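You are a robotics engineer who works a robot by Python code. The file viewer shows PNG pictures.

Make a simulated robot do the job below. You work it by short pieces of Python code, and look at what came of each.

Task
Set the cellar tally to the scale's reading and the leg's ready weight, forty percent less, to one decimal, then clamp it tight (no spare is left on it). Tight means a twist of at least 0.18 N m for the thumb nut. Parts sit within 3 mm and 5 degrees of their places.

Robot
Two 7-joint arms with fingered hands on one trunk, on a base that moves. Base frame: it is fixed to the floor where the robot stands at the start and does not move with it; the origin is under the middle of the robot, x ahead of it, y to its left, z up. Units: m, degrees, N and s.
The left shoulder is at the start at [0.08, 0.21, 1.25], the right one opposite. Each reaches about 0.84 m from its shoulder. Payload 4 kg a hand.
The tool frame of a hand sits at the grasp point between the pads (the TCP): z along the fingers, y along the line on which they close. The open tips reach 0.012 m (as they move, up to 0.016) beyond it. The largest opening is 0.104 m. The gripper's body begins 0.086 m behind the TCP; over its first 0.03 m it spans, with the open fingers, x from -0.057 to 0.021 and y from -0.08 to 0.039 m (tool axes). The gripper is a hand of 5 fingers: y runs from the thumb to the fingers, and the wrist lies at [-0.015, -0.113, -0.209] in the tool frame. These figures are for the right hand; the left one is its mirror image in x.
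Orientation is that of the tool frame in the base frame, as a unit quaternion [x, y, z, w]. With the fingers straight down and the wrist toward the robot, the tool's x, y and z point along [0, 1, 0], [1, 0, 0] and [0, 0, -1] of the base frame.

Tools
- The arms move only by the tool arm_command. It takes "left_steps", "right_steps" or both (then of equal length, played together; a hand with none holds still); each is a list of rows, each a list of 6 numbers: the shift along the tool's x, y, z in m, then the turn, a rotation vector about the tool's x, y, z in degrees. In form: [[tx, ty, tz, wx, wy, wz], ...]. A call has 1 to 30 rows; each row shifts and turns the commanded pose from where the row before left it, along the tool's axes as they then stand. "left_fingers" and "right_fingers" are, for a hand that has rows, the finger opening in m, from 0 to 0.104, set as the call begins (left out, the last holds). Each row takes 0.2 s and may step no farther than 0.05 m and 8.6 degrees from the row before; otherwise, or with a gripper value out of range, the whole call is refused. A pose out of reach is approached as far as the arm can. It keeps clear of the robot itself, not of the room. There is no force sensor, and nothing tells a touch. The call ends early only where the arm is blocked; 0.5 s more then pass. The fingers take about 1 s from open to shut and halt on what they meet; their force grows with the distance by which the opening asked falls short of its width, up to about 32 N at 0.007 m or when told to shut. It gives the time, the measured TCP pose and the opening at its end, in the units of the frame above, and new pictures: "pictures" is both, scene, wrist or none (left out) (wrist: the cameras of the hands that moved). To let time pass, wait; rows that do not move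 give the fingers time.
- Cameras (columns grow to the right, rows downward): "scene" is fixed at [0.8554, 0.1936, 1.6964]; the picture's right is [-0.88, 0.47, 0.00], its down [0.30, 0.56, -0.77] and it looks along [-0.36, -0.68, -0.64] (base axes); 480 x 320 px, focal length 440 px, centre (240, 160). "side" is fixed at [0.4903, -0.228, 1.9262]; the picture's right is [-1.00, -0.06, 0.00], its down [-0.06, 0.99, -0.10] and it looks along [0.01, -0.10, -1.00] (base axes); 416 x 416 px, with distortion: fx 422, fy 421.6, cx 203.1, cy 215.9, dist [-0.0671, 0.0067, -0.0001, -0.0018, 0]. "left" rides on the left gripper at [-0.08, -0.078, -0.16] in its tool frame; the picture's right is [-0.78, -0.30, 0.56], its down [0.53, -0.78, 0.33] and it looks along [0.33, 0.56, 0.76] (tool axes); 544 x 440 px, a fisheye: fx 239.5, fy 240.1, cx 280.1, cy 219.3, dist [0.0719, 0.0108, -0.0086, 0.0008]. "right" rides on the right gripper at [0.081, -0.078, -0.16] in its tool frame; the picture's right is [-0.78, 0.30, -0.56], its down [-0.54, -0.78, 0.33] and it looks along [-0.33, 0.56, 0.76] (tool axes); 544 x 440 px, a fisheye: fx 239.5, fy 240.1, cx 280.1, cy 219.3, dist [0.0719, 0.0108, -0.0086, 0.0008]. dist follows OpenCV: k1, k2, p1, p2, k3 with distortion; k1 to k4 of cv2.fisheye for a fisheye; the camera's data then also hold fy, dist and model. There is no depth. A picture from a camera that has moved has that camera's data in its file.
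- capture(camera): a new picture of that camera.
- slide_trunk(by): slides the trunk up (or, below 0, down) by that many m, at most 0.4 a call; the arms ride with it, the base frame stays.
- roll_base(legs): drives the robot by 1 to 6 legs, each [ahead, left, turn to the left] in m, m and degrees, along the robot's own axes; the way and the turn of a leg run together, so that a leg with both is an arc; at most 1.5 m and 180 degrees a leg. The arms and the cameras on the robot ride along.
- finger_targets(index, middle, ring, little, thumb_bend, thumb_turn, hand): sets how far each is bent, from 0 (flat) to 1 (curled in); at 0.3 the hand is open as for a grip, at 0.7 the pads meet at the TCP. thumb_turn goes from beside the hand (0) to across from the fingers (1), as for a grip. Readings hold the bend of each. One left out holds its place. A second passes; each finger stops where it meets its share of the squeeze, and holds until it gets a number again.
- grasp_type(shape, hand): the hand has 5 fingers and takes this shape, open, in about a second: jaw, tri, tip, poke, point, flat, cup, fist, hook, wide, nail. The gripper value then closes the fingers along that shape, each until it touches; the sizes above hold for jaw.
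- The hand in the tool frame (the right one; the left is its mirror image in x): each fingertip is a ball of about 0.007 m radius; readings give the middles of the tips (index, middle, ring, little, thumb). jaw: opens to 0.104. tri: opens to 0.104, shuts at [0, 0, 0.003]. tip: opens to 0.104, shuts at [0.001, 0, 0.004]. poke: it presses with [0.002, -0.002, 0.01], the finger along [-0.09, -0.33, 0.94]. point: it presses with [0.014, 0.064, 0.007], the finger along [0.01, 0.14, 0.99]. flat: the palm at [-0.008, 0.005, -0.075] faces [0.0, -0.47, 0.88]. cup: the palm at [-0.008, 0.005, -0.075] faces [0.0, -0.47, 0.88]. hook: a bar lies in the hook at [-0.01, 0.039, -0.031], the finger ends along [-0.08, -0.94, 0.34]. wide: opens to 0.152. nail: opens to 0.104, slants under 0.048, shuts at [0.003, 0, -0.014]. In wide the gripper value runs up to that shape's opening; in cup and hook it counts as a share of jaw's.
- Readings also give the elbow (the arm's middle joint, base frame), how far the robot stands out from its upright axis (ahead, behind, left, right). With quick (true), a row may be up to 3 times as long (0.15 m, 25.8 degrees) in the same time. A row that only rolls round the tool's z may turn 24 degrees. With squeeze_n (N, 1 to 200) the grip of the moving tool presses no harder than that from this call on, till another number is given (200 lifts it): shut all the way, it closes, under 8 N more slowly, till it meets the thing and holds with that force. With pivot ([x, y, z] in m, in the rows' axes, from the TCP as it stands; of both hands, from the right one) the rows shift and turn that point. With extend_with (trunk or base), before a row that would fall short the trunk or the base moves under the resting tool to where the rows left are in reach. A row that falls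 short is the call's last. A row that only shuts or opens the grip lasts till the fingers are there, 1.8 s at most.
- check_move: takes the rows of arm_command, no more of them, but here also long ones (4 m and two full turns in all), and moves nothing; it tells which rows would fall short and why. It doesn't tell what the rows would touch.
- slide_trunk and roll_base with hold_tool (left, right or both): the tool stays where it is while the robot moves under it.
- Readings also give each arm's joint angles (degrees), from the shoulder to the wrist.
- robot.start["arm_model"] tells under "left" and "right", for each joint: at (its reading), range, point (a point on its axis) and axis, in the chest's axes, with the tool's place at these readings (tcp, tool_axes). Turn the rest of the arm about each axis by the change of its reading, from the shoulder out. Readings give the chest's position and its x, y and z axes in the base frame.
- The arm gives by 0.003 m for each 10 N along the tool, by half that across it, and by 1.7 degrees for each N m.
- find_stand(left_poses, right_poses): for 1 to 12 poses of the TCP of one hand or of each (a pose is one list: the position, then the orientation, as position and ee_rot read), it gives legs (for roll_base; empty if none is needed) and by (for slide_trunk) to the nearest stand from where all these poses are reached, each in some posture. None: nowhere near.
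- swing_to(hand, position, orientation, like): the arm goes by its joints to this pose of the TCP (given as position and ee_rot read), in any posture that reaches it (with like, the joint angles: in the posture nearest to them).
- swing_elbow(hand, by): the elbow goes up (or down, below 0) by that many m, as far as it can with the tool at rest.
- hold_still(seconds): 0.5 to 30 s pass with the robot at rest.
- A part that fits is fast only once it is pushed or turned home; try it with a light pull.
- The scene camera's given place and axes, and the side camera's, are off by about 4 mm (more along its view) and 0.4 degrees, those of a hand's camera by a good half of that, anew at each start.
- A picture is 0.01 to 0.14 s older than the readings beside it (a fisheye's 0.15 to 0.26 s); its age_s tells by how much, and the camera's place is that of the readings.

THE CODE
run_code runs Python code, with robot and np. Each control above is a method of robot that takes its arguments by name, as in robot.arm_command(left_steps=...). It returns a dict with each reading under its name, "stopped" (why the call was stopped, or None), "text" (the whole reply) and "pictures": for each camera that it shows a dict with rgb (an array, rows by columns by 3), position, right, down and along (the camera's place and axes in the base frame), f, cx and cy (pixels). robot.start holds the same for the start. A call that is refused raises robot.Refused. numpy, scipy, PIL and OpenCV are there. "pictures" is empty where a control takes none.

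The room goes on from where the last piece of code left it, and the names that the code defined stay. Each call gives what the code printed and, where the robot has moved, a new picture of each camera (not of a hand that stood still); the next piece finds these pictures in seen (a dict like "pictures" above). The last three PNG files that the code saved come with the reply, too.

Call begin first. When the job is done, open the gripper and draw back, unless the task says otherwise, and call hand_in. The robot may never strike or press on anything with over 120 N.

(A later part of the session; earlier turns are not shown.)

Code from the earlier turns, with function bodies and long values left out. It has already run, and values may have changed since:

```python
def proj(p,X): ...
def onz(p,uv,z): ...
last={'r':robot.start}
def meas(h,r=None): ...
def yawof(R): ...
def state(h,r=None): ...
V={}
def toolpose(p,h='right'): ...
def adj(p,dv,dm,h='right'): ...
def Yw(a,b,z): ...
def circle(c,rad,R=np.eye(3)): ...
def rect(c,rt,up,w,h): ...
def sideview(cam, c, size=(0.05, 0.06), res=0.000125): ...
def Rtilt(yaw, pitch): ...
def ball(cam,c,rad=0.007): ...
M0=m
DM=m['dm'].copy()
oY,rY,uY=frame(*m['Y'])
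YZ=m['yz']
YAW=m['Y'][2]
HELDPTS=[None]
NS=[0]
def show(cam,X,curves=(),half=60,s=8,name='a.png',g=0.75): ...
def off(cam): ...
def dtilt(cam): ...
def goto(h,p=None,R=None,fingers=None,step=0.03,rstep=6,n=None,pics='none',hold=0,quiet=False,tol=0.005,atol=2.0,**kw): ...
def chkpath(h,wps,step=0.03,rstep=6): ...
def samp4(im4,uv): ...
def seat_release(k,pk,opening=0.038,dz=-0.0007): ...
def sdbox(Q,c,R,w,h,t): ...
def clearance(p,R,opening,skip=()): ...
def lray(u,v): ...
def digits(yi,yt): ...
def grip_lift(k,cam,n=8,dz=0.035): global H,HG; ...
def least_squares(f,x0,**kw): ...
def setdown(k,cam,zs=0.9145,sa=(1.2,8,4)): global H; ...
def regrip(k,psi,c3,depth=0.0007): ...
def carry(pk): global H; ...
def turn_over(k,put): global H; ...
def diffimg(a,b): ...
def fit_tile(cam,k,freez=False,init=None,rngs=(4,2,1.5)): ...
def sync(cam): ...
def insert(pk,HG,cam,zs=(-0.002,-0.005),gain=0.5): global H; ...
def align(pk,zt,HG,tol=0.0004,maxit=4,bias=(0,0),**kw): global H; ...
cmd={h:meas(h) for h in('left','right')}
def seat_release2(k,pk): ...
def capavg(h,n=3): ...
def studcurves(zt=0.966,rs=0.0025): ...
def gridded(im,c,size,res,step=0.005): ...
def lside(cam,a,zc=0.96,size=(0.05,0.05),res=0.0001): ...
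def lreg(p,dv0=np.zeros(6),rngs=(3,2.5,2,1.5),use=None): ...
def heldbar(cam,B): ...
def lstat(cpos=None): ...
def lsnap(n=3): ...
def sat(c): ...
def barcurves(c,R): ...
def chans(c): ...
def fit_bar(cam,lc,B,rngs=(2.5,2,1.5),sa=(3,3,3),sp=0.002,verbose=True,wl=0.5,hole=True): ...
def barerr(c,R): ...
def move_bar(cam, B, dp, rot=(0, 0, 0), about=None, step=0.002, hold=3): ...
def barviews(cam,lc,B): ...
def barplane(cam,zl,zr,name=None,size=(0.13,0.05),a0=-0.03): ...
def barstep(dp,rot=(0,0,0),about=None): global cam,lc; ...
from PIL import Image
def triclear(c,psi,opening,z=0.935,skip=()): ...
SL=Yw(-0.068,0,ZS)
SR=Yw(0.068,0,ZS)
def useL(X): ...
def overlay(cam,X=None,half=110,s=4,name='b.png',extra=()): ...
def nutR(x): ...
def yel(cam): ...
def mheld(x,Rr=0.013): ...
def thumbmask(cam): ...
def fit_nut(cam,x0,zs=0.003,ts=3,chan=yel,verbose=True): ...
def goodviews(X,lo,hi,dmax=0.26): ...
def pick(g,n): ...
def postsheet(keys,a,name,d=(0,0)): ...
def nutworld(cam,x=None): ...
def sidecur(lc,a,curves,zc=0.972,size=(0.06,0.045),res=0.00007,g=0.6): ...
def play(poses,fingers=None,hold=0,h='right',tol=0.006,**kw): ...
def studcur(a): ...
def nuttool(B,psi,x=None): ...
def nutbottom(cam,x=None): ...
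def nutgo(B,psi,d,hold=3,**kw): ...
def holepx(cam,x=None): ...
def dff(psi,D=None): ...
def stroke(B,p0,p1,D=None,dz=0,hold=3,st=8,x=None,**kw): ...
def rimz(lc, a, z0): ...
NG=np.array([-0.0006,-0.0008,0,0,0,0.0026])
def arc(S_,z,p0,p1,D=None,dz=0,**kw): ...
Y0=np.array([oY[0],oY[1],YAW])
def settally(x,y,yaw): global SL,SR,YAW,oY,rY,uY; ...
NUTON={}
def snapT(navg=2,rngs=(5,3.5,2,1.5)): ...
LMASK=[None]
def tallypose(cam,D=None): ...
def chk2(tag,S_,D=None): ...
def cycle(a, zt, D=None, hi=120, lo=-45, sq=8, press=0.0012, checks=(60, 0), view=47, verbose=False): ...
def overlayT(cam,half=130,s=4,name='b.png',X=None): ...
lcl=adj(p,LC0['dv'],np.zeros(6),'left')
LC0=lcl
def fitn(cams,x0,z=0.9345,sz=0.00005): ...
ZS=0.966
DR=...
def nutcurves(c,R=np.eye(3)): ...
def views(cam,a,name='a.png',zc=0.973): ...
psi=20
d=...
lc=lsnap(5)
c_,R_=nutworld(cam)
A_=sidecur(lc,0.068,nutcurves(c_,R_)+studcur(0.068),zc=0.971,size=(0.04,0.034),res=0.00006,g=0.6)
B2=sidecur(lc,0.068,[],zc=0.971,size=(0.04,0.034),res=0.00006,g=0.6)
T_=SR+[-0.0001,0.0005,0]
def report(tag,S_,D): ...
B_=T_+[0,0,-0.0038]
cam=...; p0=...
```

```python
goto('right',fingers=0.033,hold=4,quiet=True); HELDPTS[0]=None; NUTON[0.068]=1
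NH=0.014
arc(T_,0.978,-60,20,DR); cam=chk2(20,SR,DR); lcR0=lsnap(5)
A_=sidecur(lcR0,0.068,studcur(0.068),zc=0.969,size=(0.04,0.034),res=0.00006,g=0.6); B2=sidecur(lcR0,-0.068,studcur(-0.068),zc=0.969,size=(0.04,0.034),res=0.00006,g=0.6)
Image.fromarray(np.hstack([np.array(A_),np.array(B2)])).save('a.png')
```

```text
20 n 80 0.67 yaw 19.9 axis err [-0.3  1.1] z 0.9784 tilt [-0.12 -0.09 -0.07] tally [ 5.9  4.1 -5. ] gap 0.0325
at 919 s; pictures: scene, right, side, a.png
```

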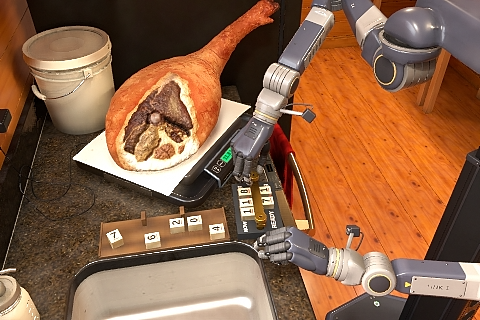

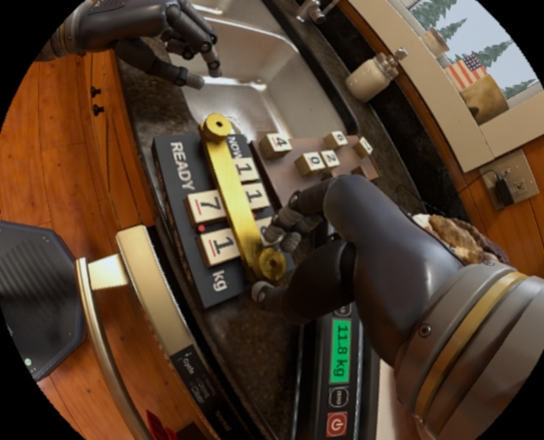

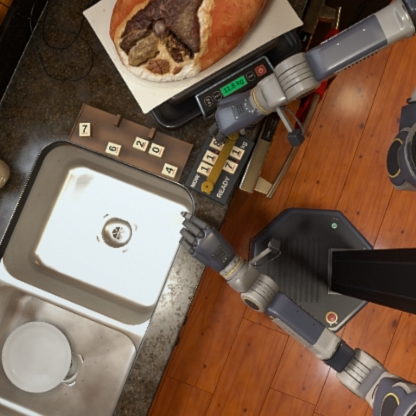

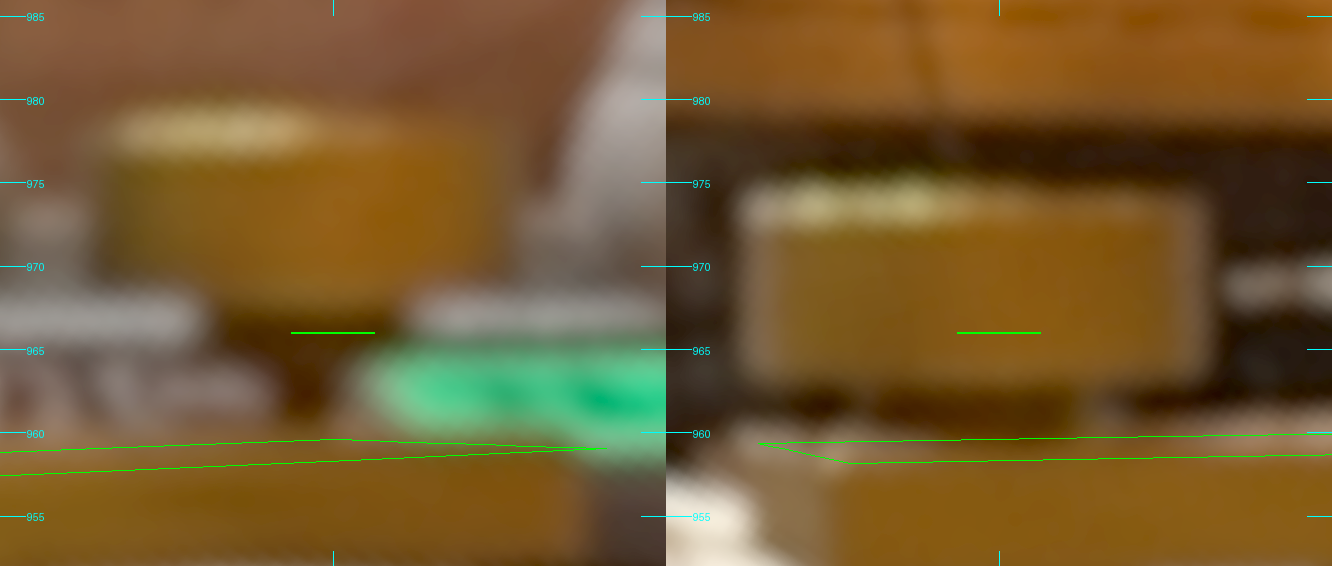

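```python
def prof(lc,a,x0,x1,z0,z1,f):
    res=0.00005; size=(0.05,z1-z0); im=np.array(sideview(lc,Yw(a,0,(z0+z1)/2),size,res)).astype(float); W=im.shape[1]
    return f(im[:,int(W/2+x0/res):int(W/2+x1/res)]).mean(1), z1-np.arange(im.shape[0])*res
def edgez(pr,z):
    g=pr[20:]-pr[:-20]; i=g.argmax(); w=np.clip(g-0.6*g.max(),0,None)*(np.abs(np.arange(len(g))-i)<40); return (w*z[10:-10]).sum()/w.sum()
def nutzR(lc):
    zn=edgez(*prof(lc,0.068,-0.005,0.003,0.959,0.971,lambda m:-m[...,0]))       # knob's lower edge (bright to dark, going down)
    zd=edgez(*prof(lc,0.068,0.013,0.022,0.962,0.968,lambda m:m[...,1]-m[...,0]))  # display's upper edge
    return zn-zd
print(nutzR(lcR0)); HR=[nutzR(lcR0)]
def cycleR(zt,hi=75,lo=-60,sq=8,press=0.0012,checks=(40,5,-30)):
    D=DR; S_=Yw(0.068,0,ZS)+[-0.0001,0.0003,0]; TP=[]; z=max(zt-0.0005,0.9738); p0=yawof(cmd['right'][1]); log=[]
    arc(S_,z+0.001,p0,hi,D,hold=0); arc(S_,z,hi,hi-0.01,D,hold=2)
    goto('right',fingers=0.0,squeeze_n=sq,hold=6,quiet=True); g=last['r']['right_finger_gap']; assert 0.014<g<0.024, g
    p0=hi; arc(S_,z-press,hi,hi-0.01,D,hold=0); stop=False
    for p1 in (*checks,lo):
        arc(S_,z-press-0.001*(hi-p0)/360,p0,p1,D,dz=-0.001*(p0-p1)/360); p0=p1; cam=snapT(); tz=dtilt(cam)[2]; th=cam['F'][4,0]
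        log.append((round(th*1e3,1),round(tz,1)))
        if abs(tz)>1.5 or th<-0.003: stop=True; break
    arc(S_,z,p0,p0-0.01,D,hold=0)
    goto('right',fingers=0.033,hold=3,quiet=True)
    for p1 in ([-25,-5,20] if p0<-20 else [20]):
        arc(S_,z+0.001,p0,p1,D); p0=p1; cam=snapT(); TP.append(tallypose(cam,D))
    lc=lsnap(4)
    tp=np.median(TP,0); cur=np.r_[oY[:2],YAW]; assert np.linalg.norm(tp[:2]-cur[:2])<0.004 and abs(tp[2]-YAW)<2.5,(tp,cur)
    settally(*(cur+0.7*(tp-cur))); HR.append(nutzR(lc))
    print('h',round(HR[-1]*1e3,2),'gap',g,'thumb,turn',[(float(a),float(b)) for a,b in log],'tally',np.round((tp-Y0)*[1e3,1e3,1],1),'STOP' if stop else ''); return lc,stop
lcs=[lcR0]; nst=0
for i in range(4):
    lc,stop=cycleR(0.9775-0.000375*nst); lcs.append(lc); nst+=1
    if stop: break
Image.fromarray(np.hstack([np.array(sidecur(l,0.068,studcur(0.068),zc=0.969,size=(0.04,0.034),res=0.00006,g=0.6)) for l in (lcs[0],lcs[-1])])).save('a.png')
```

```text
0.0029047907524147876
h 2.71 gap 0.017 thumb,turn [(-0.8, -0.3), (-0.8, -0.1), (-0.8, -0.1), (-0.9, -0.0)] tally [ 5.9  4.5 -4.9] 
h 2.16 gap 0.0197 thumb,turn [(-1.6, 0.1), (-1.6, -0.1), (-1.6, 0.2), (-1.6, -0.0)] tally [ 6.8  3.9 -4.7] 
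h 1.79 gap 0.0184 thumb,turn [(-0.1, 0.1), (-1.1, -0.1), (-1.1, -0.1), (-0.7, -0.1)] tally [ 6.2  3.8 -4.7] 
h 1.6 gap 0.0176 thumb,turn [(-1.8, 0.0), (-1.1, 0.1), (-1.1, 0.0), (-1.1, 0.2)] tally [ 6.2  4.  -4.7]
at 1006 s; pictures: scene, side, a.png
```

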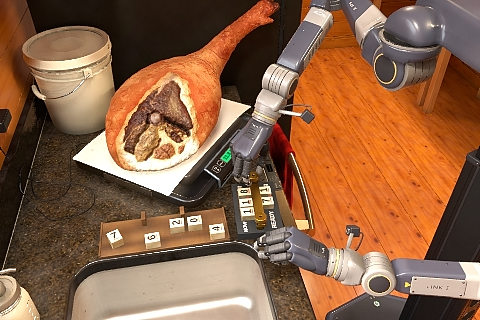

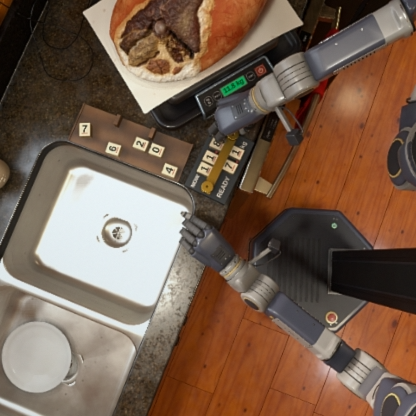

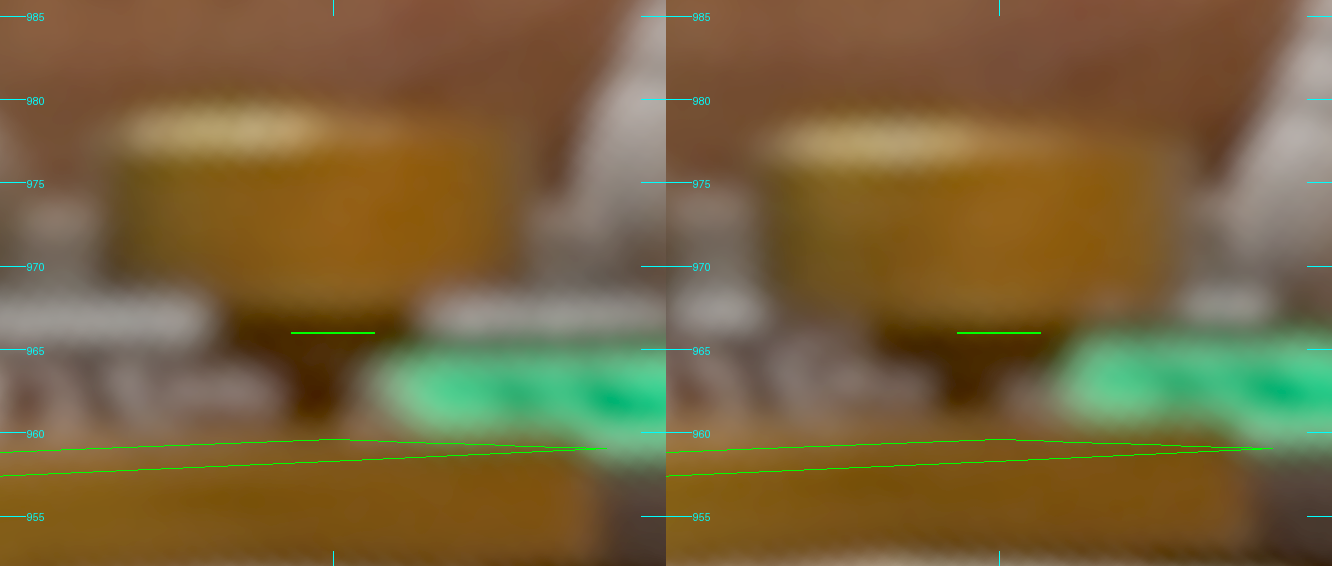

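```python
for i in range(4):
    lc,stop=cycleR(0.9775-0.000375*nst,checks=(50,25,0,-20,-40)); lcs.append(lc); nst+=1
    if stop: break
Image.fromarray(np.hstack([np.array(sidecur(lcs[-1],a,studcur(a),zc=0.967,size=(0.04,0.034),res=0.00006,g=0.6)) for a in (0.068,-0.068)])).save('a.png')
```

```text
h 1.23 gap 0.0179 thumb,turn [(0.6, 0.0), (0.6, 0.2), (-1.2, 0.4), (-0.7, 0.1), (0.0, 0.1), (-1.1, 0.4)] tally [ 5.8  3.6 -4.8] 
h 1.9 gap 0.0164 thumb,turn [(-1.6, 0.0), (-1.6, 0.3), (-0.3, 0.2), (-0.3, -0.0), (-0.3, -0.0), (-0.3, -0.0)] tally [ 6.   3.3 -4.9] 
h 1.67 gap 0.0179 thumb,turn [(-1.8, -0.0), (-0.8, 0.0), (-0.8, 0.1), (0.7, 0.0), (-0.7, 0.1), (-0.8, 0.1)] tally [ 6.1  3.8 -4.9] 
Traceback (most recent call last):
  File "code141", line 2, in <module>
    lc,stop=cycleR(0.9775-0.000375*nst,checks=(50,25,0,-20,-40)); lcs.append(lc); nst+=1
            ~~~~~~^^^^^^^^^^^^^^^^^^^^^^^^^^^^^^^^^^^^^^^^^^^^^^
  File "code140", line 14, in cycleR
    goto('right',fingers=0.0,squeeze_n=sq,hold=6,quiet=True); g=last['r']['right_finger_gap']; assert 0.014<g<0.024, g
                                                                                                      ^^^^^^^^^^^^^
AssertionError: 0.0
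at 1082 s; pictures: scene, right, side
```

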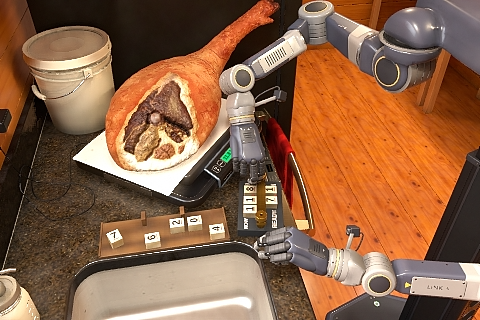

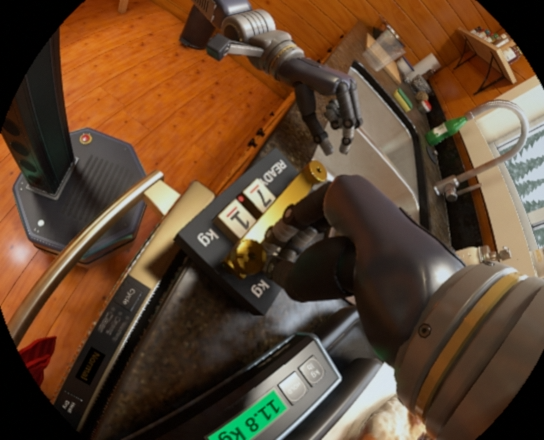

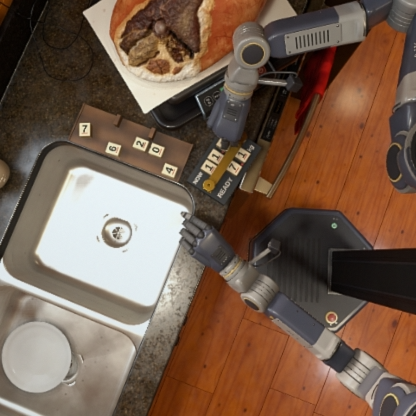

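```python
camX=snapT(); print(camX['F'][[0,1,4]]*1e3); state('right')
R_=cmd['right'][1]
goto('right',cmd['right'][0]-R_[:,0]*0.004+[0,0,0.001],hold=1,quiet=True)
goto('right',cmd['right'][0]+[0,0,0.035],step=0.008,hold=1,quiet=True)
goto('right',[0.46,-0.49,1.02],10,fingers=0.033,hold=4,quiet=True)
p=capavg('right',3); camO=adj(p,np.zeros(6),DM)
show(camO,Yw(0,0,0.95),[(rect(Yw(0,0,YZ),rY,uY,M0['yw'],M0['yh']),'lime')],half=120,s=4,name='b.png')
for k in range(NS[0]-10,NS[0]+1):
    c_=V[f's{k}']; print(k,c_.get('n'),round(c_.get('med',0),2),round(yawof(c_['tool'][1]),1),np.round(c_['tool'][0],4))
print(SR)
```

```text
[[ 8.8  8.   4. ]
 [-8.4  5.7  2.7]
 [ 0.2 -0.4  0.7]]
right t=1081.8 p=[ 0.4411 -0.5038  0.9726] yaw=74.8 tilt=0.4 gap=0.0 err_mm=[ 2.1  3.4 -1. ] err_deg=[ 0.31 -0.27 -0.16] q=[84.7, 86.8, -101.2, 96.2, 122.0, -64.7, -74.4] stop=None
390 77 0.66 20.2 [ 0.4373 -0.5093  0.9743]
391 67 0.44 50.0 [ 0.4361 -0.5084  0.9744]
392 76 0.62 25.0 [ 0.4373 -0.509   0.9736]
393 84 0.66 0.1 [ 0.4376 -0.5097  0.9728]
394 89 0.67 -20.0 [ 0.4373 -0.5112  0.9724]
395 98 0.82 -39.9 [ 0.4375 -0.5112  0.9723]
396 95 0.7 -59.9 [ 0.4372 -0.512   0.9717]
397 92 0.57 -24.9 [ 0.4368 -0.5102  0.9729]
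398 85 0.64 -5.2 [ 0.4374 -0.5106  0.9737]
399 77 0.66 20.1 [ 0.4367 -0.5101  0.9736]
400 32 1.31 76.3 [ 0.4423 -0.5044  0.9722]
[ 0.4364 -0.5106  0.966 ]
at 1088 s; pictures: scene, right, side, b.png
```

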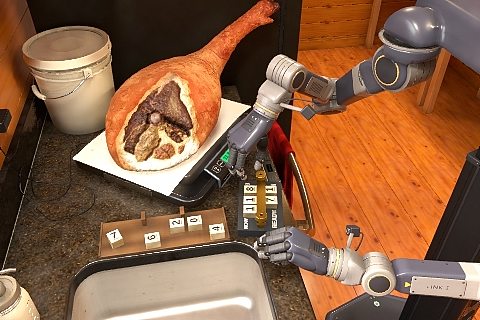

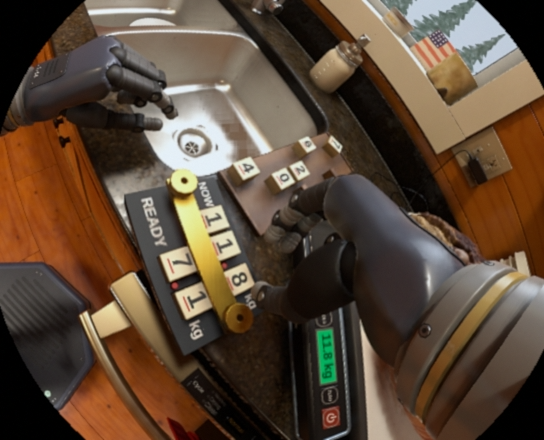

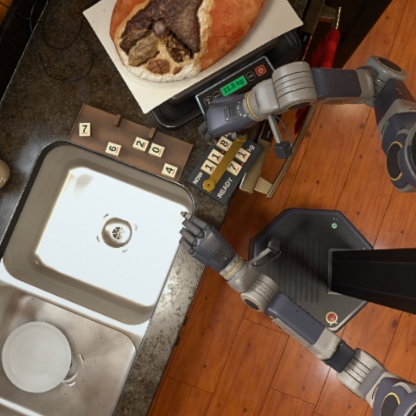

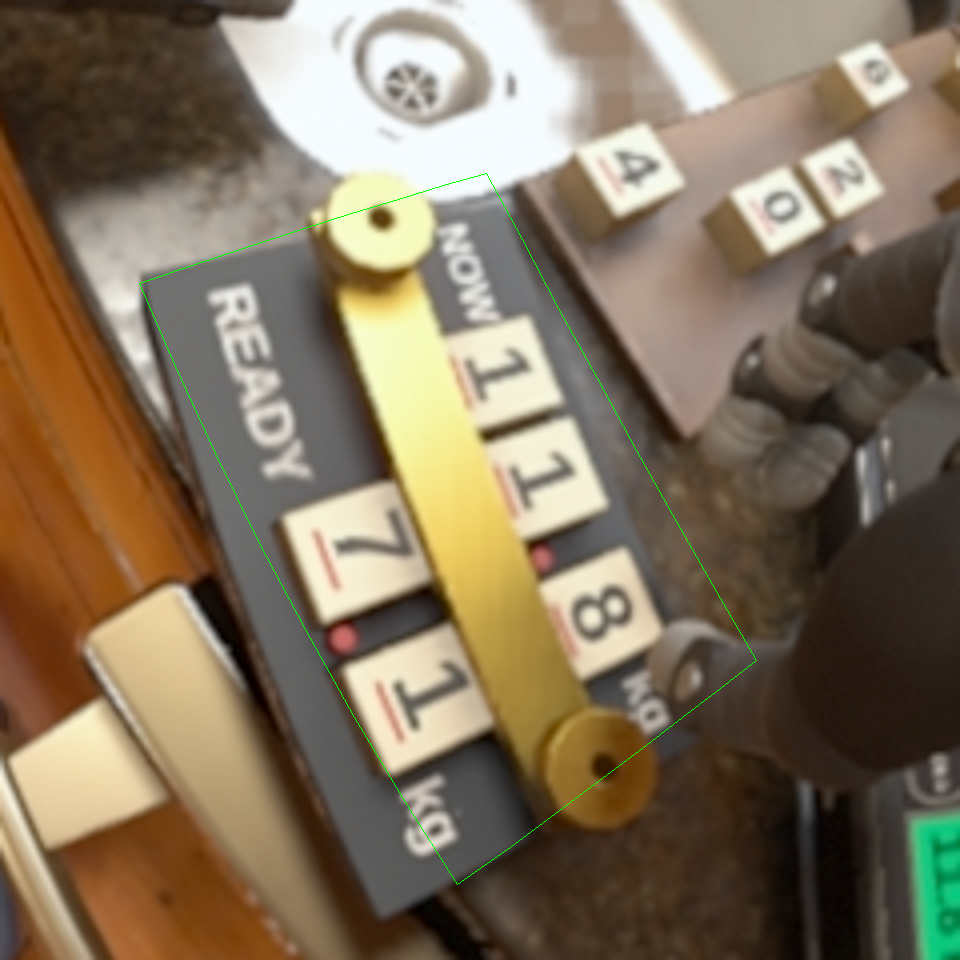

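```python
state('right'); state('left')
cs=[onz(camO,np.array(uv),0.974) for uv in [(184,181.5),(239.3,318.5)]]
uv0=proj(camO,Yw(0,0,0.95))[0]; o0=np.round(uv0)-120
A1=onz(camO,o0+np.array([381,218])/4-0.375,0.9735); A2=onz(camO,o0+np.array([604,767])/4-0.375,0.975); print(A1,A2,np.linalg.norm(A1-A2))
dd=A2-A1; yaw=np.degrees(np.arctan2(dd[1],dd[0]))+90; print(yaw)
settally(*((A1+A2)/2)[:2],yaw)
cam=snapT(3,rngs=(6,4,3,2,1.5)); print(cam['n'],cam['med'],np.round(off(cam)[0]*1e3,1),np.round(dtilt(cam),2))
pm,Rm=toolpose(cam if False else capavg('right',1)); print(pm-cam['tool'][0],(np.r_[oY[:2],YAW]-Y0)*[1e3,1e3,1])
overlayT(cam,half=120,s=4)
print(last['r']['text'])
```

```text
right t=1088.1 p=[ 0.4608 -0.4891  1.0168] yaw=10.3 tilt=0.4 gap=0.0326 err_mm=[ 0.8  0.9 -3.2] err_deg=[ 0.12 -0.4   0.3 ] q=[86.0, 48.7, -70.8, 122.9, 53.4, -87.4, 8.0] stop=None
left t=1088.1 p=[ 0.5341 -0.3108  0.9607] yaw=-39.2 tilt=61.8 gap=0.0096 err_mm=[0.6 0.8 0.7] err_deg=[ 0.23  0.12 -0.14] q=[78.2, -1.0, -113.7, 87.5, -19.0, 11.6, 18.2] stop=None
[ 0.4865 -0.3883  0.9735] [ 0.4179 -0.5057  0.975 ] 0.13598558444308348
-30.294531162590545
88 0.6802586924167078 [-1.5  1.1 -2.4] [ 0.21 -0.53 -0.06]
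[ 0.0011 -0.0008 -0.0003] [ -4.7111   4.7846 -12.143 ]
time: 1088.1
left_position: [0.5341, -0.3108, 0.9607]
left_ee_rot: [0.775, 0.368, 0.221, 0.463]
left_finger_gap: 0.0096
left_shape: tip
left_bend: [0.66, 0.93, 0.95, 0.96, 0.67, 1.0]
left_fingertips: [[-0.0011, 0.0123, 0.0044], [0.009, -0.0033, -0.047], [0.0246, -0.0072, -0.0544], [0.037, -0.0081, -0.0618], [-0.0001, -0.0131, 0.0029]]
left_joint angles: [78.2, -1.0, -113.7, 87.5, -19.0, 11.6, 18.2]
left_elbow: [0.1112, 0.0282, 0.9525]
right_position: [0.4608, -0.4891, 1.0168]
right_ee_rot: [0.641, 0.768, 0.003, 0.002]
right_finger_gap: 0.0326
right_shape: tri
right_bend: [0.57, 0.57, 0.95, 0.96, 0.58, 1.0]
right_fingertips: [[0.0098, 0.0247, 0.0035], [-0.0096, 0.0236, 0.0032], [-0.0252, -0.0065, -0.0558], [-0.0362, -0.0084, -0.0615], [0.0, -0.0249, 0.0028]]
right_joint angles: [86.0, 48.7, -70.8, 122.9, 53.4, -87.4, 8.0]
right_elbow: [0.1264, -0.6191, 1.0454]
right joints allow a turn about the tool's z of: [50.0, -200.0]
trunk travel left (down, up): [-0.626, 0.214]
robot x, y, heading: [0.0511, -0.1876, -0.0]
stands out: [0.503, 0.27, 0.285, 0.506]
chest position: [0.0516, -0.1915, 1.2507]
chest axes: [[1.0, 0.0015, -0.0015], [-0.0015, 1.0, 0.0011], [0.0015, -0.0011, 1.0]]
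at 1088 s; pictures: b.png
```

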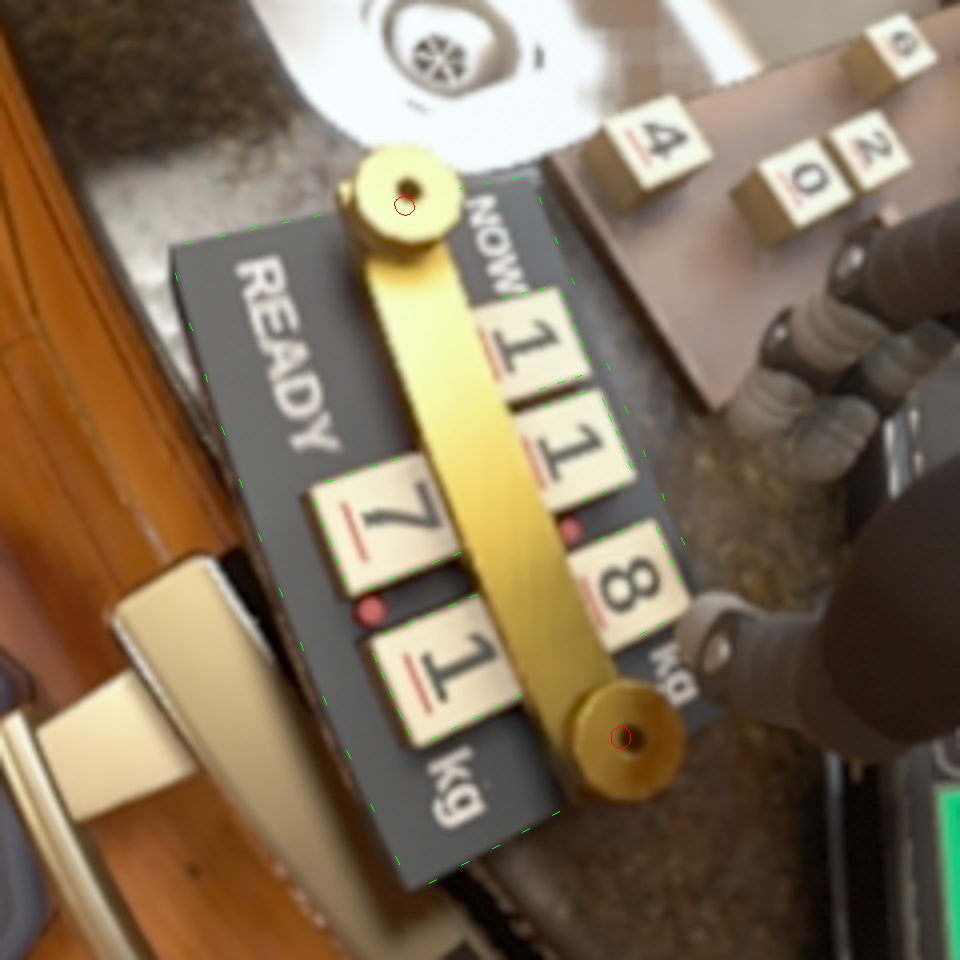

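```python
sync(cam); G=[-dff(10,DR)]
def DG(D): return D+G[0][:,None]
def center(a,z,psi,D,tol=0.0006,ztol=0.0008,maxit=4,lim=0.007,hold=3,rngs=(5,3.5,2,1.5)):
    S_=Yw(a,0,z); p0=yawof(cmd['right'][1])
    for it in range(maxit):
        if abs(p0-psi)>1: arc(S_,z,p0,psi,DG(D),hold=hold)
        else:
            p,R=nuttool(S_-[0,0,NH],psi,NG); play([(p-dff(psi,DG(D)),R)],hold=hold)
        p0=psi; cam=snapT(rngs=rngs); pt,Rt=cam['tool']; e=pt+Rt@NG[:3]-S_; cam['e']=e
        assert cam['n']>=30 and cam['med']<1.15 and np.linalg.norm(e)<lim,(cam['n'],cam['med'],e)
        if np.linalg.norm(e[:2])<tol and abs(e[2])<ztol: G[0]=G[0]+0.3*e; break
        G[0]=G[0]+0.85*e
    return cam
def nutseen(cam,a,zt):
    # the nut's bore as the wrist camera sees it, against the model of the stud
    pt,Rt=cam['tool']; c=Rt.T@(Yw(a,0,zt)-pt); uv=holepx(cam,np.r_[c,0,0,0]); return onz(cam,uv,zt)-Yw(a,0,zt)
goto('right',[*SR[:2],1.0],-25,step=0.015,hold=1,quiet=True)
cam=center(0.068,0.994,-25,DR); print(cam['n'],cam['e'],dtilt(cam),nutseen(cam,0.068,0.975))
cam=center(0.068,0.984,-25,DR); print(cam['n'],cam['e'],dtilt(cam),nutseen(cam,0.068,0.975))
cam=center(0.068,0.9755,-25,DR); print(cam['n'],cam['e'],dtilt(cam),nutseen(cam,0.068,0.975)); state('right')
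show(cam,Yw(0.068,0,0.975),nutcurves(Yw(0.068,0,0.975)),half=50,s=8,name='b.png')
```

```text
94 [0.0002 0.0002 0.0006] [-0.1672 -0.0663  0.0609] [-0.0008  0.0016  0.    ]
91 [-0.0003  0.0001  0.0005] [-0.1754  0.0253  0.0649] [-0.001   0.0017  0.    ]
87 [-0.0001  0.     -0.0002] [-0.1318 -0.1954  0.0663] [-0.0011  0.0019  0.    ]
right t=1096.2 p=[ 0.4193 -0.5066  0.9756] yaw=-24.7 tilt=0.3 gap=0.0326 err_mm=[ 1.2 -1.5 -0.1] err_deg=[-0.22  0.13  0.35] q=[97.3, 36.1, -90.6, 132.7, 18.5, -95.0, 37.4] stop=None
at 1096 s; pictures: scene, right, side, b.png
```

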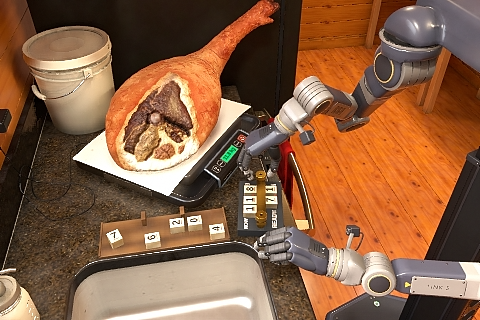

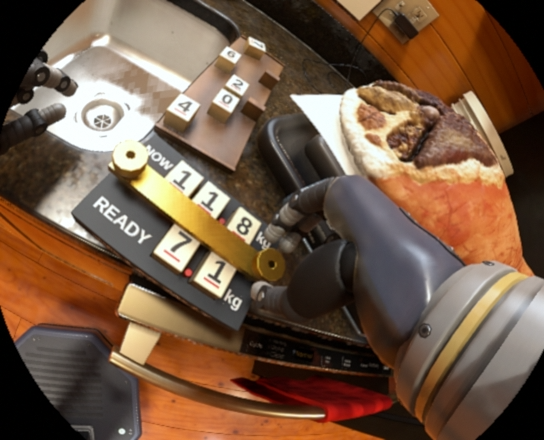

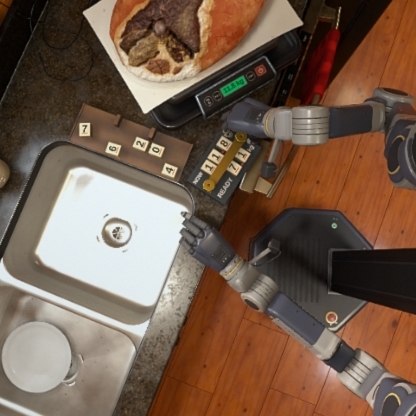

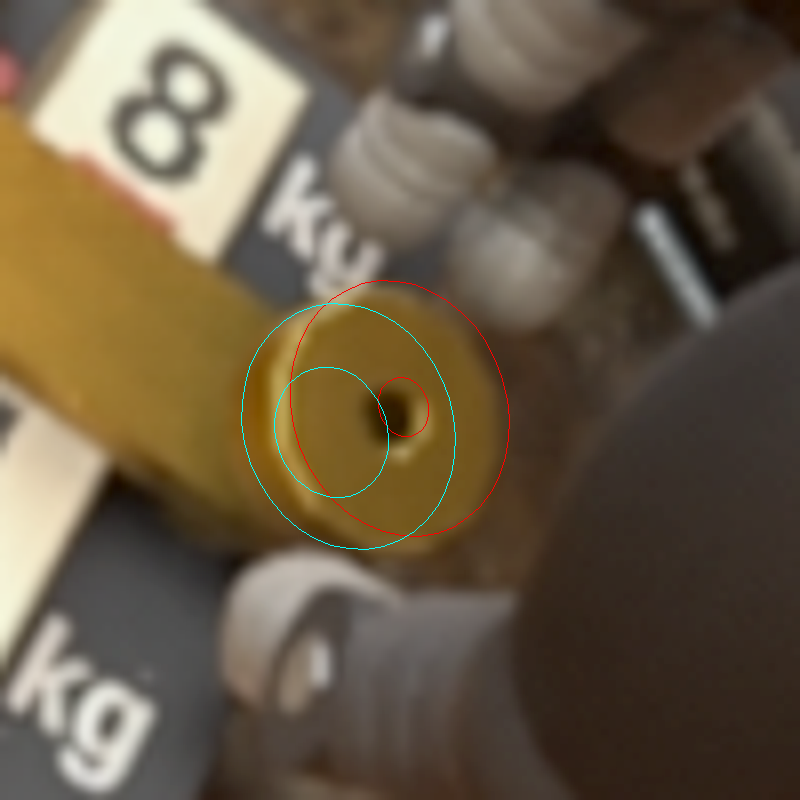

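```python
cam=center(0.068,0.994,-25,DR,tol=0.002,ztol=0.002)
lc=lsnap(5)
Image.fromarray(np.hstack([np.array(sidecur(lc,a,studcur(a),zc=0.964,size=(0.044,0.036),res=0.00006,g=0.6)) for a in (0.068,-0.068)])).save('a.png')
r=robot.swing_elbow(hand='right',by=0.2); last['r']=r; state('right'); print(r['right_elbow'])
```

```text
right t=1099.0 p=[ 0.4191 -0.5059  0.9926] yaw=-24.7 tilt=0.5 gap=0.0326 err_mm=[ 1.  -0.8 -1.7] err_deg=[-0.25  0.39  0.35] q=[89.2, 82.1, -101.8, 134.0, 40.3, -76.5, 75.9] stop=None
[0.1152, -0.6983, 1.2117]
at 1099 s; pictures: scene, right, side, a.png
```

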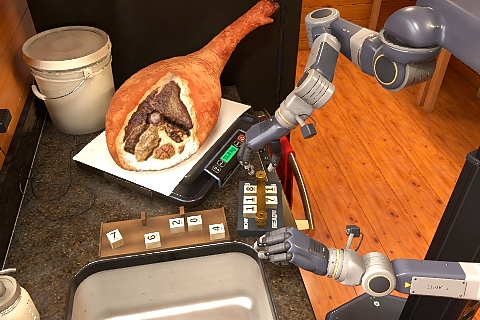

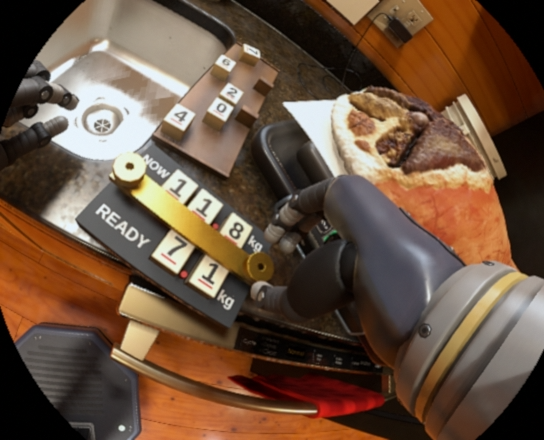

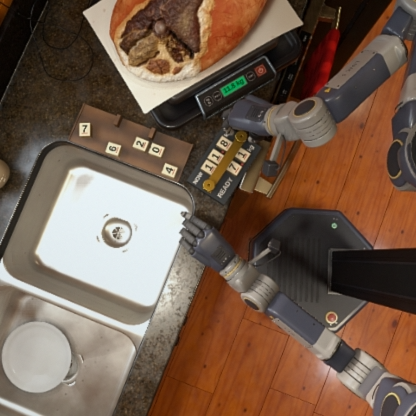

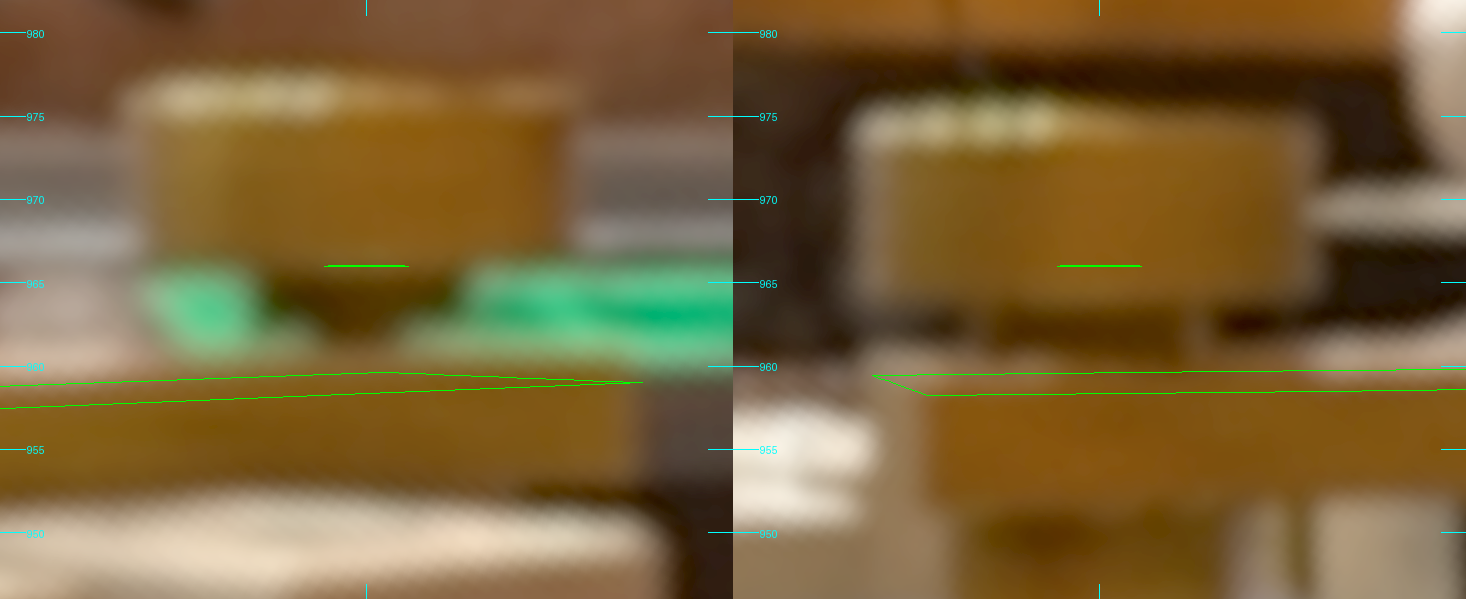

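```python
cam=center(0.068,0.994,-25,DR); cam=center(0.068,0.984,-25,DR); cam=center(0.068,0.9752,-25,DR); print(cam['e'])
def shut(sq):
    goto('right',fingers=0.022,squeeze_n=sq,hold=5,quiet=True); F=np.array(last['r']['right_fingertips'])
    assert abs(F[4,0])<0.003,F
    goto('right',fingers=0.0,squeeze_n=sq,hold=4,quiet=True); g=last['r']['right_finger_gap']; F=np.array(last['r']['right_fingertips'])
    assert 0.012<g<0.024,(g,F); return g,F
g,F=shut(12); print(g,F[[0,1,4]]*1e3)
mv=np.array([0.0185,-0.0088,0])
for i in range(2):
    goto('right',cmd['right'][0]+mv/2,step=0.002,hold=2,quiet=True); print(last['r']['right_finger_gap'],np.array(last['r']['right_fingertips'])[[0,1,4],:2].ravel()*1e3)
    assert last['r']['right_finger_gap']>0.012
goto('right',fingers=0.033,hold=4,quiet=True)
goto('right',cmd['right'][0]+[0,0,0.03],step=0.008,hold=3,quiet=True)
def retally(guess=None):
    p=capavg('right',3); c0=adj(p,np.zeros(6),DM); A=[]
    for a,gs in zip((-0.068,0.068),guess if guess is not None else (SL,SR)):
        pt,Rt=toolpose(p); uv=holepx(c0,np.r_[Rt.T@(np.r_[gs[:2],0.9735]-pt),0,0,0]); A.append(onz(c0,uv,0.9735))
    return c0,A
c0,A=retally((SL,SR+mv)); print(A,np.linalg.norm(A[0]-A[1]))
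show(c0,Yw(0,0,0.95),[(circle(a,0.003),'red') for a in A],half=120,s=4,name='b.png')
```

```text
[ 0.0002 -0.0005 -0.0001]
0.0161 [[  9.5  14.    3.9]
 [ -9.   12.6   3.1]
 [ -1.5 -19.8   3.3]]
0.0151 [  7.7  13.1  -9.1  10.2  -2.  -21.2]
0.0157 [  7.7  13.1  -9.2  10.8  -1.  -20.4]
[array([ 0.4876, -0.3885,  0.9735]), array([ 0.434 , -0.5133,  0.9735])] 0.13577602903131353
at 1116 s; pictures: scene, right, side, b.png
```

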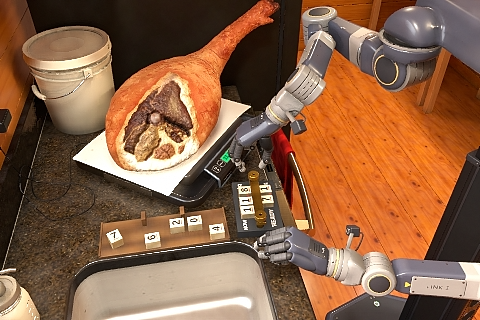

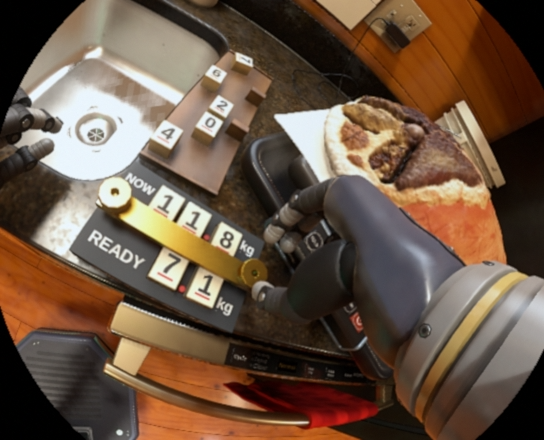

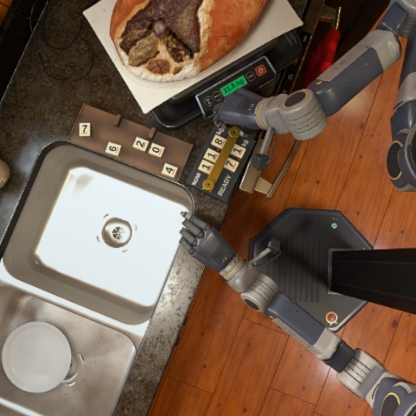

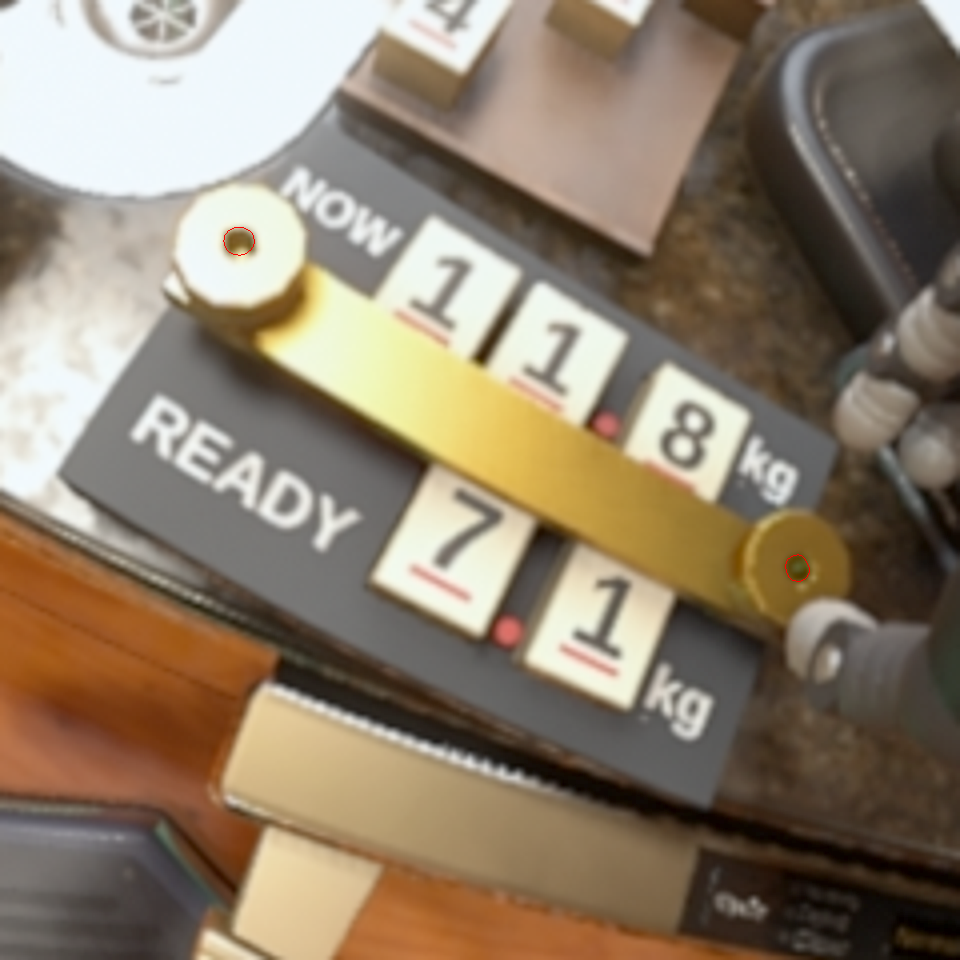

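```python
dd=A[1]-A[0]; settally(*((A[0]+A[1])/2)[:2],np.degrees(np.arctan2(dd[1],dd[0]))+90)
cam=snapT(3,rngs=(6,4,3,2,1.5)); print(cam['n'],cam['med'],np.round(off(cam)[0]*1e3,1),np.round(dtilt(cam),2),(np.r_[oY[:2],YAW]-Y0)*[1e3,1e3,1])
PP=Yw(-0.040,-0.037,YZ); print(PP)
RLh=Rtilt(-36,55)
cmd['left']=meas('left')
goto('left',[0.47,-0.27,1.0],RLh,step=0.015,hold=0,quiet=True)
r=robot.grasp_type(shape='poke',hand='left'); last['r']=r; print(np.array(r['left_fingertips'])*1e3, r['left_finger_gap'])
tipL=np.array(r['left_fingertips'][0]); pT=PP+[0,0,0.007]-RLh@tipL; print(pT)
print(chkpath('left',[(pT+[-0.01,0.01,0.05],RLh),(pT+[0,0,0.02],RLh),(pT-[0,0,0.004],RLh)]))
```

```text
97 0.37977434135854843 [ 1.1  0.7 -0.5] [-0.16  0.27  0.5 ] [ 3.898   0.8521 -5.0771]
[ 0.4426 -0.3996  0.9363]
[[ -1.7   4.    3.6]
 [  8.6  -2.7 -42.1]
 [ 24.8  -8.3 -49.3]
 [ 38.1  -8.8 -56.8]
 [ -9.7   0.  -38.5]] 0.0002
[ 0.4393 -0.3951  0.9421]
left hand would fall short: row 5 (row 5: the arm would meet the robot's body; short by 0.023 m and 0.0 degrees; another posture of the arm reaches the last pose; with extend_with the robot looks for a place from which the rows are in reach)
at 1120 s; pictures: scene, left, side
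```

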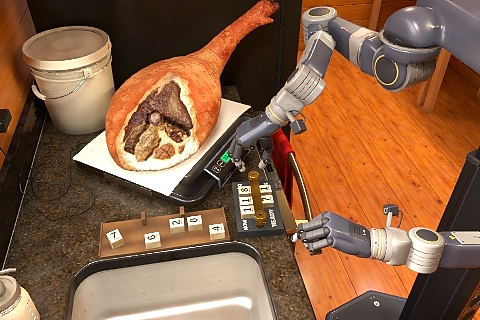

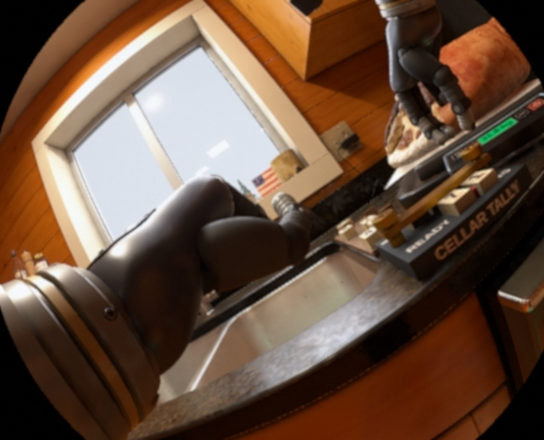

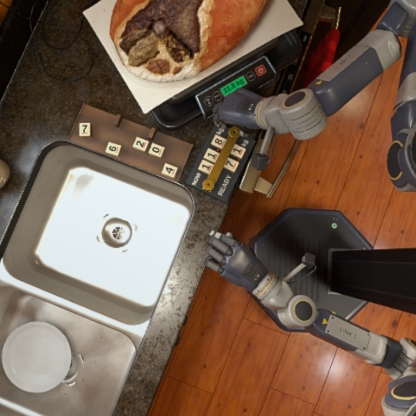

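```python
state('left'); print(last['r']['left_elbow'])
for az in (-42,-50,-58,-66):
    for pit in (55,45):
        RLh=Rtilt(az,pit); pT=PP+[0,0,0.007]-RLh@tipL
        print(az,pit,chkpath('left',[(pT+[-0.01,0.01,0.05],RLh),(pT+[0,0,0.02],RLh),(pT-[0,0,0.004],RLh)])[:130])
```

```text
left t=1120.2 p=[ 0.4695 -0.2712  0.9984] yaw=-36.1 tilt=54.9 gap=0.0002 err_mm=[-0.5 -1.2 -1.6] err_deg=[ 0.06  0.06 -0.11] q=[19.2, -21.0, -45.7, 111.0, -119.4, 13.7, 105.3] stop=None
[0.0097, -0.0059, 0.9763]
-42 55 every row is in reach
-42 45 left hand would fall short: row 4, 5 (row 4: the arm would meet the robot's body; short by 0.023 m and 2.0 degrees; another postur
-50 55 every row is in reach
-50 45 every row is in reach
-58 55 every row is in reach
-58 45 every row is in reach
-66 55 every row is in reach
-66 45 every row is in reach
at 1120 s; pictures: scene, side
```

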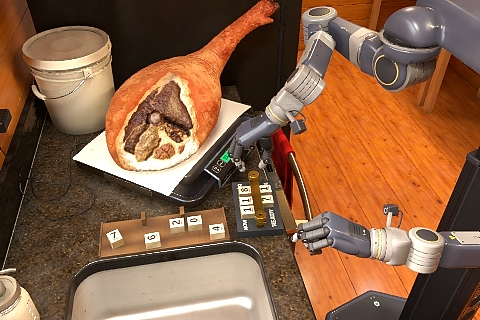

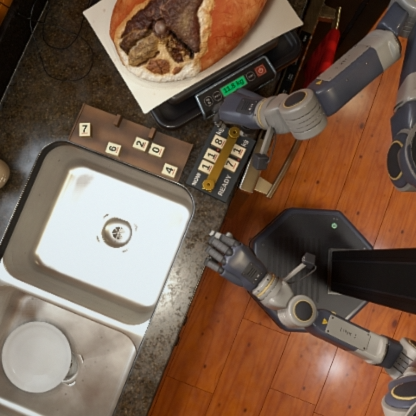

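```python
PP=Yw(-0.031,-0.040,YZ); RLh=Rtilt(-48,55); pT=PP+[0,0,0.007]-RLh@tipL
goto('left',pT+[-0.012,0.014,0.05],RLh,step=0.015,hold=0,quiet=True)
goto('left',pT+[0,0,0.03],RLh,step=0.008,hold=2,quiet=True)
goto('left',pT+[0,0,0.010],RLh,step=0.005,hold=3); print(last['r']['left_elbow'])
def ltip():
    pm,Rm=meas('left'); return pm+Rm@np.array(last['r']['left_fingertips'][0])
def lmask():
    pm,Rm=meas('left'); P=np.array([[x,y,z] for x in(-0.025,0.06) for y,z in((-0.055,-0.13),(0.043,-0.13),(0.043,-0.02),(-0.02,-0.03))]+[[x,y,0.012] for x in(-0.012,0.01) for y in(-0.006,0.014)])
    LMASK[0]=pm+P@Rm.T
lmask(); cam=snapT(3); print(cam['n'],cam['med'],ltip())
show(cam,PP,[(ball(cam,ltip(),0.007),'red'),(circle(PP,0.002),'lime')],half=70,s=6,name='b.png')
p=capavg('left',3); lcl=adj(p,LC0['dv'],np.zeros(6),'left'); show(lcl,Yw(0,-0.01,0.95),[(ball(lcl,ltip(),0.007),'red')],half=110,s=4,name='a.png')
```

```text
left t=1125.8 p=[ 0.4341 -0.4018  0.9529] yaw=-47.6 tilt=55.2 gap=0.0002 err_mm=[ 0.1 -0.2  0.8] err_deg=[-0.34  0.04  0.22] q=[40.3, -5.4, -91.6, 90.9, -117.8, -3.5, 112.6] stop=None
[0.0924, 0.0165, 0.9537]
84 0.387070606896187 [ 0.4341 -0.405   0.9507]
Traceback (most recent call last):
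  File "code149", line 12, in <module>
    p=capavg('left',3); lcl=adj(p,LC0['dv'],np.zeros(6),'left'); show(lcl,Yw(0,-0.01,0.95),[(ball(lcl,ltip(),0.007),'red')],half=110,s=4,name='a.png')
                                  ~~~^^^^^^
KeyError: 'dv'
at 1126 s; pictures: scene, left, side, b.png
```

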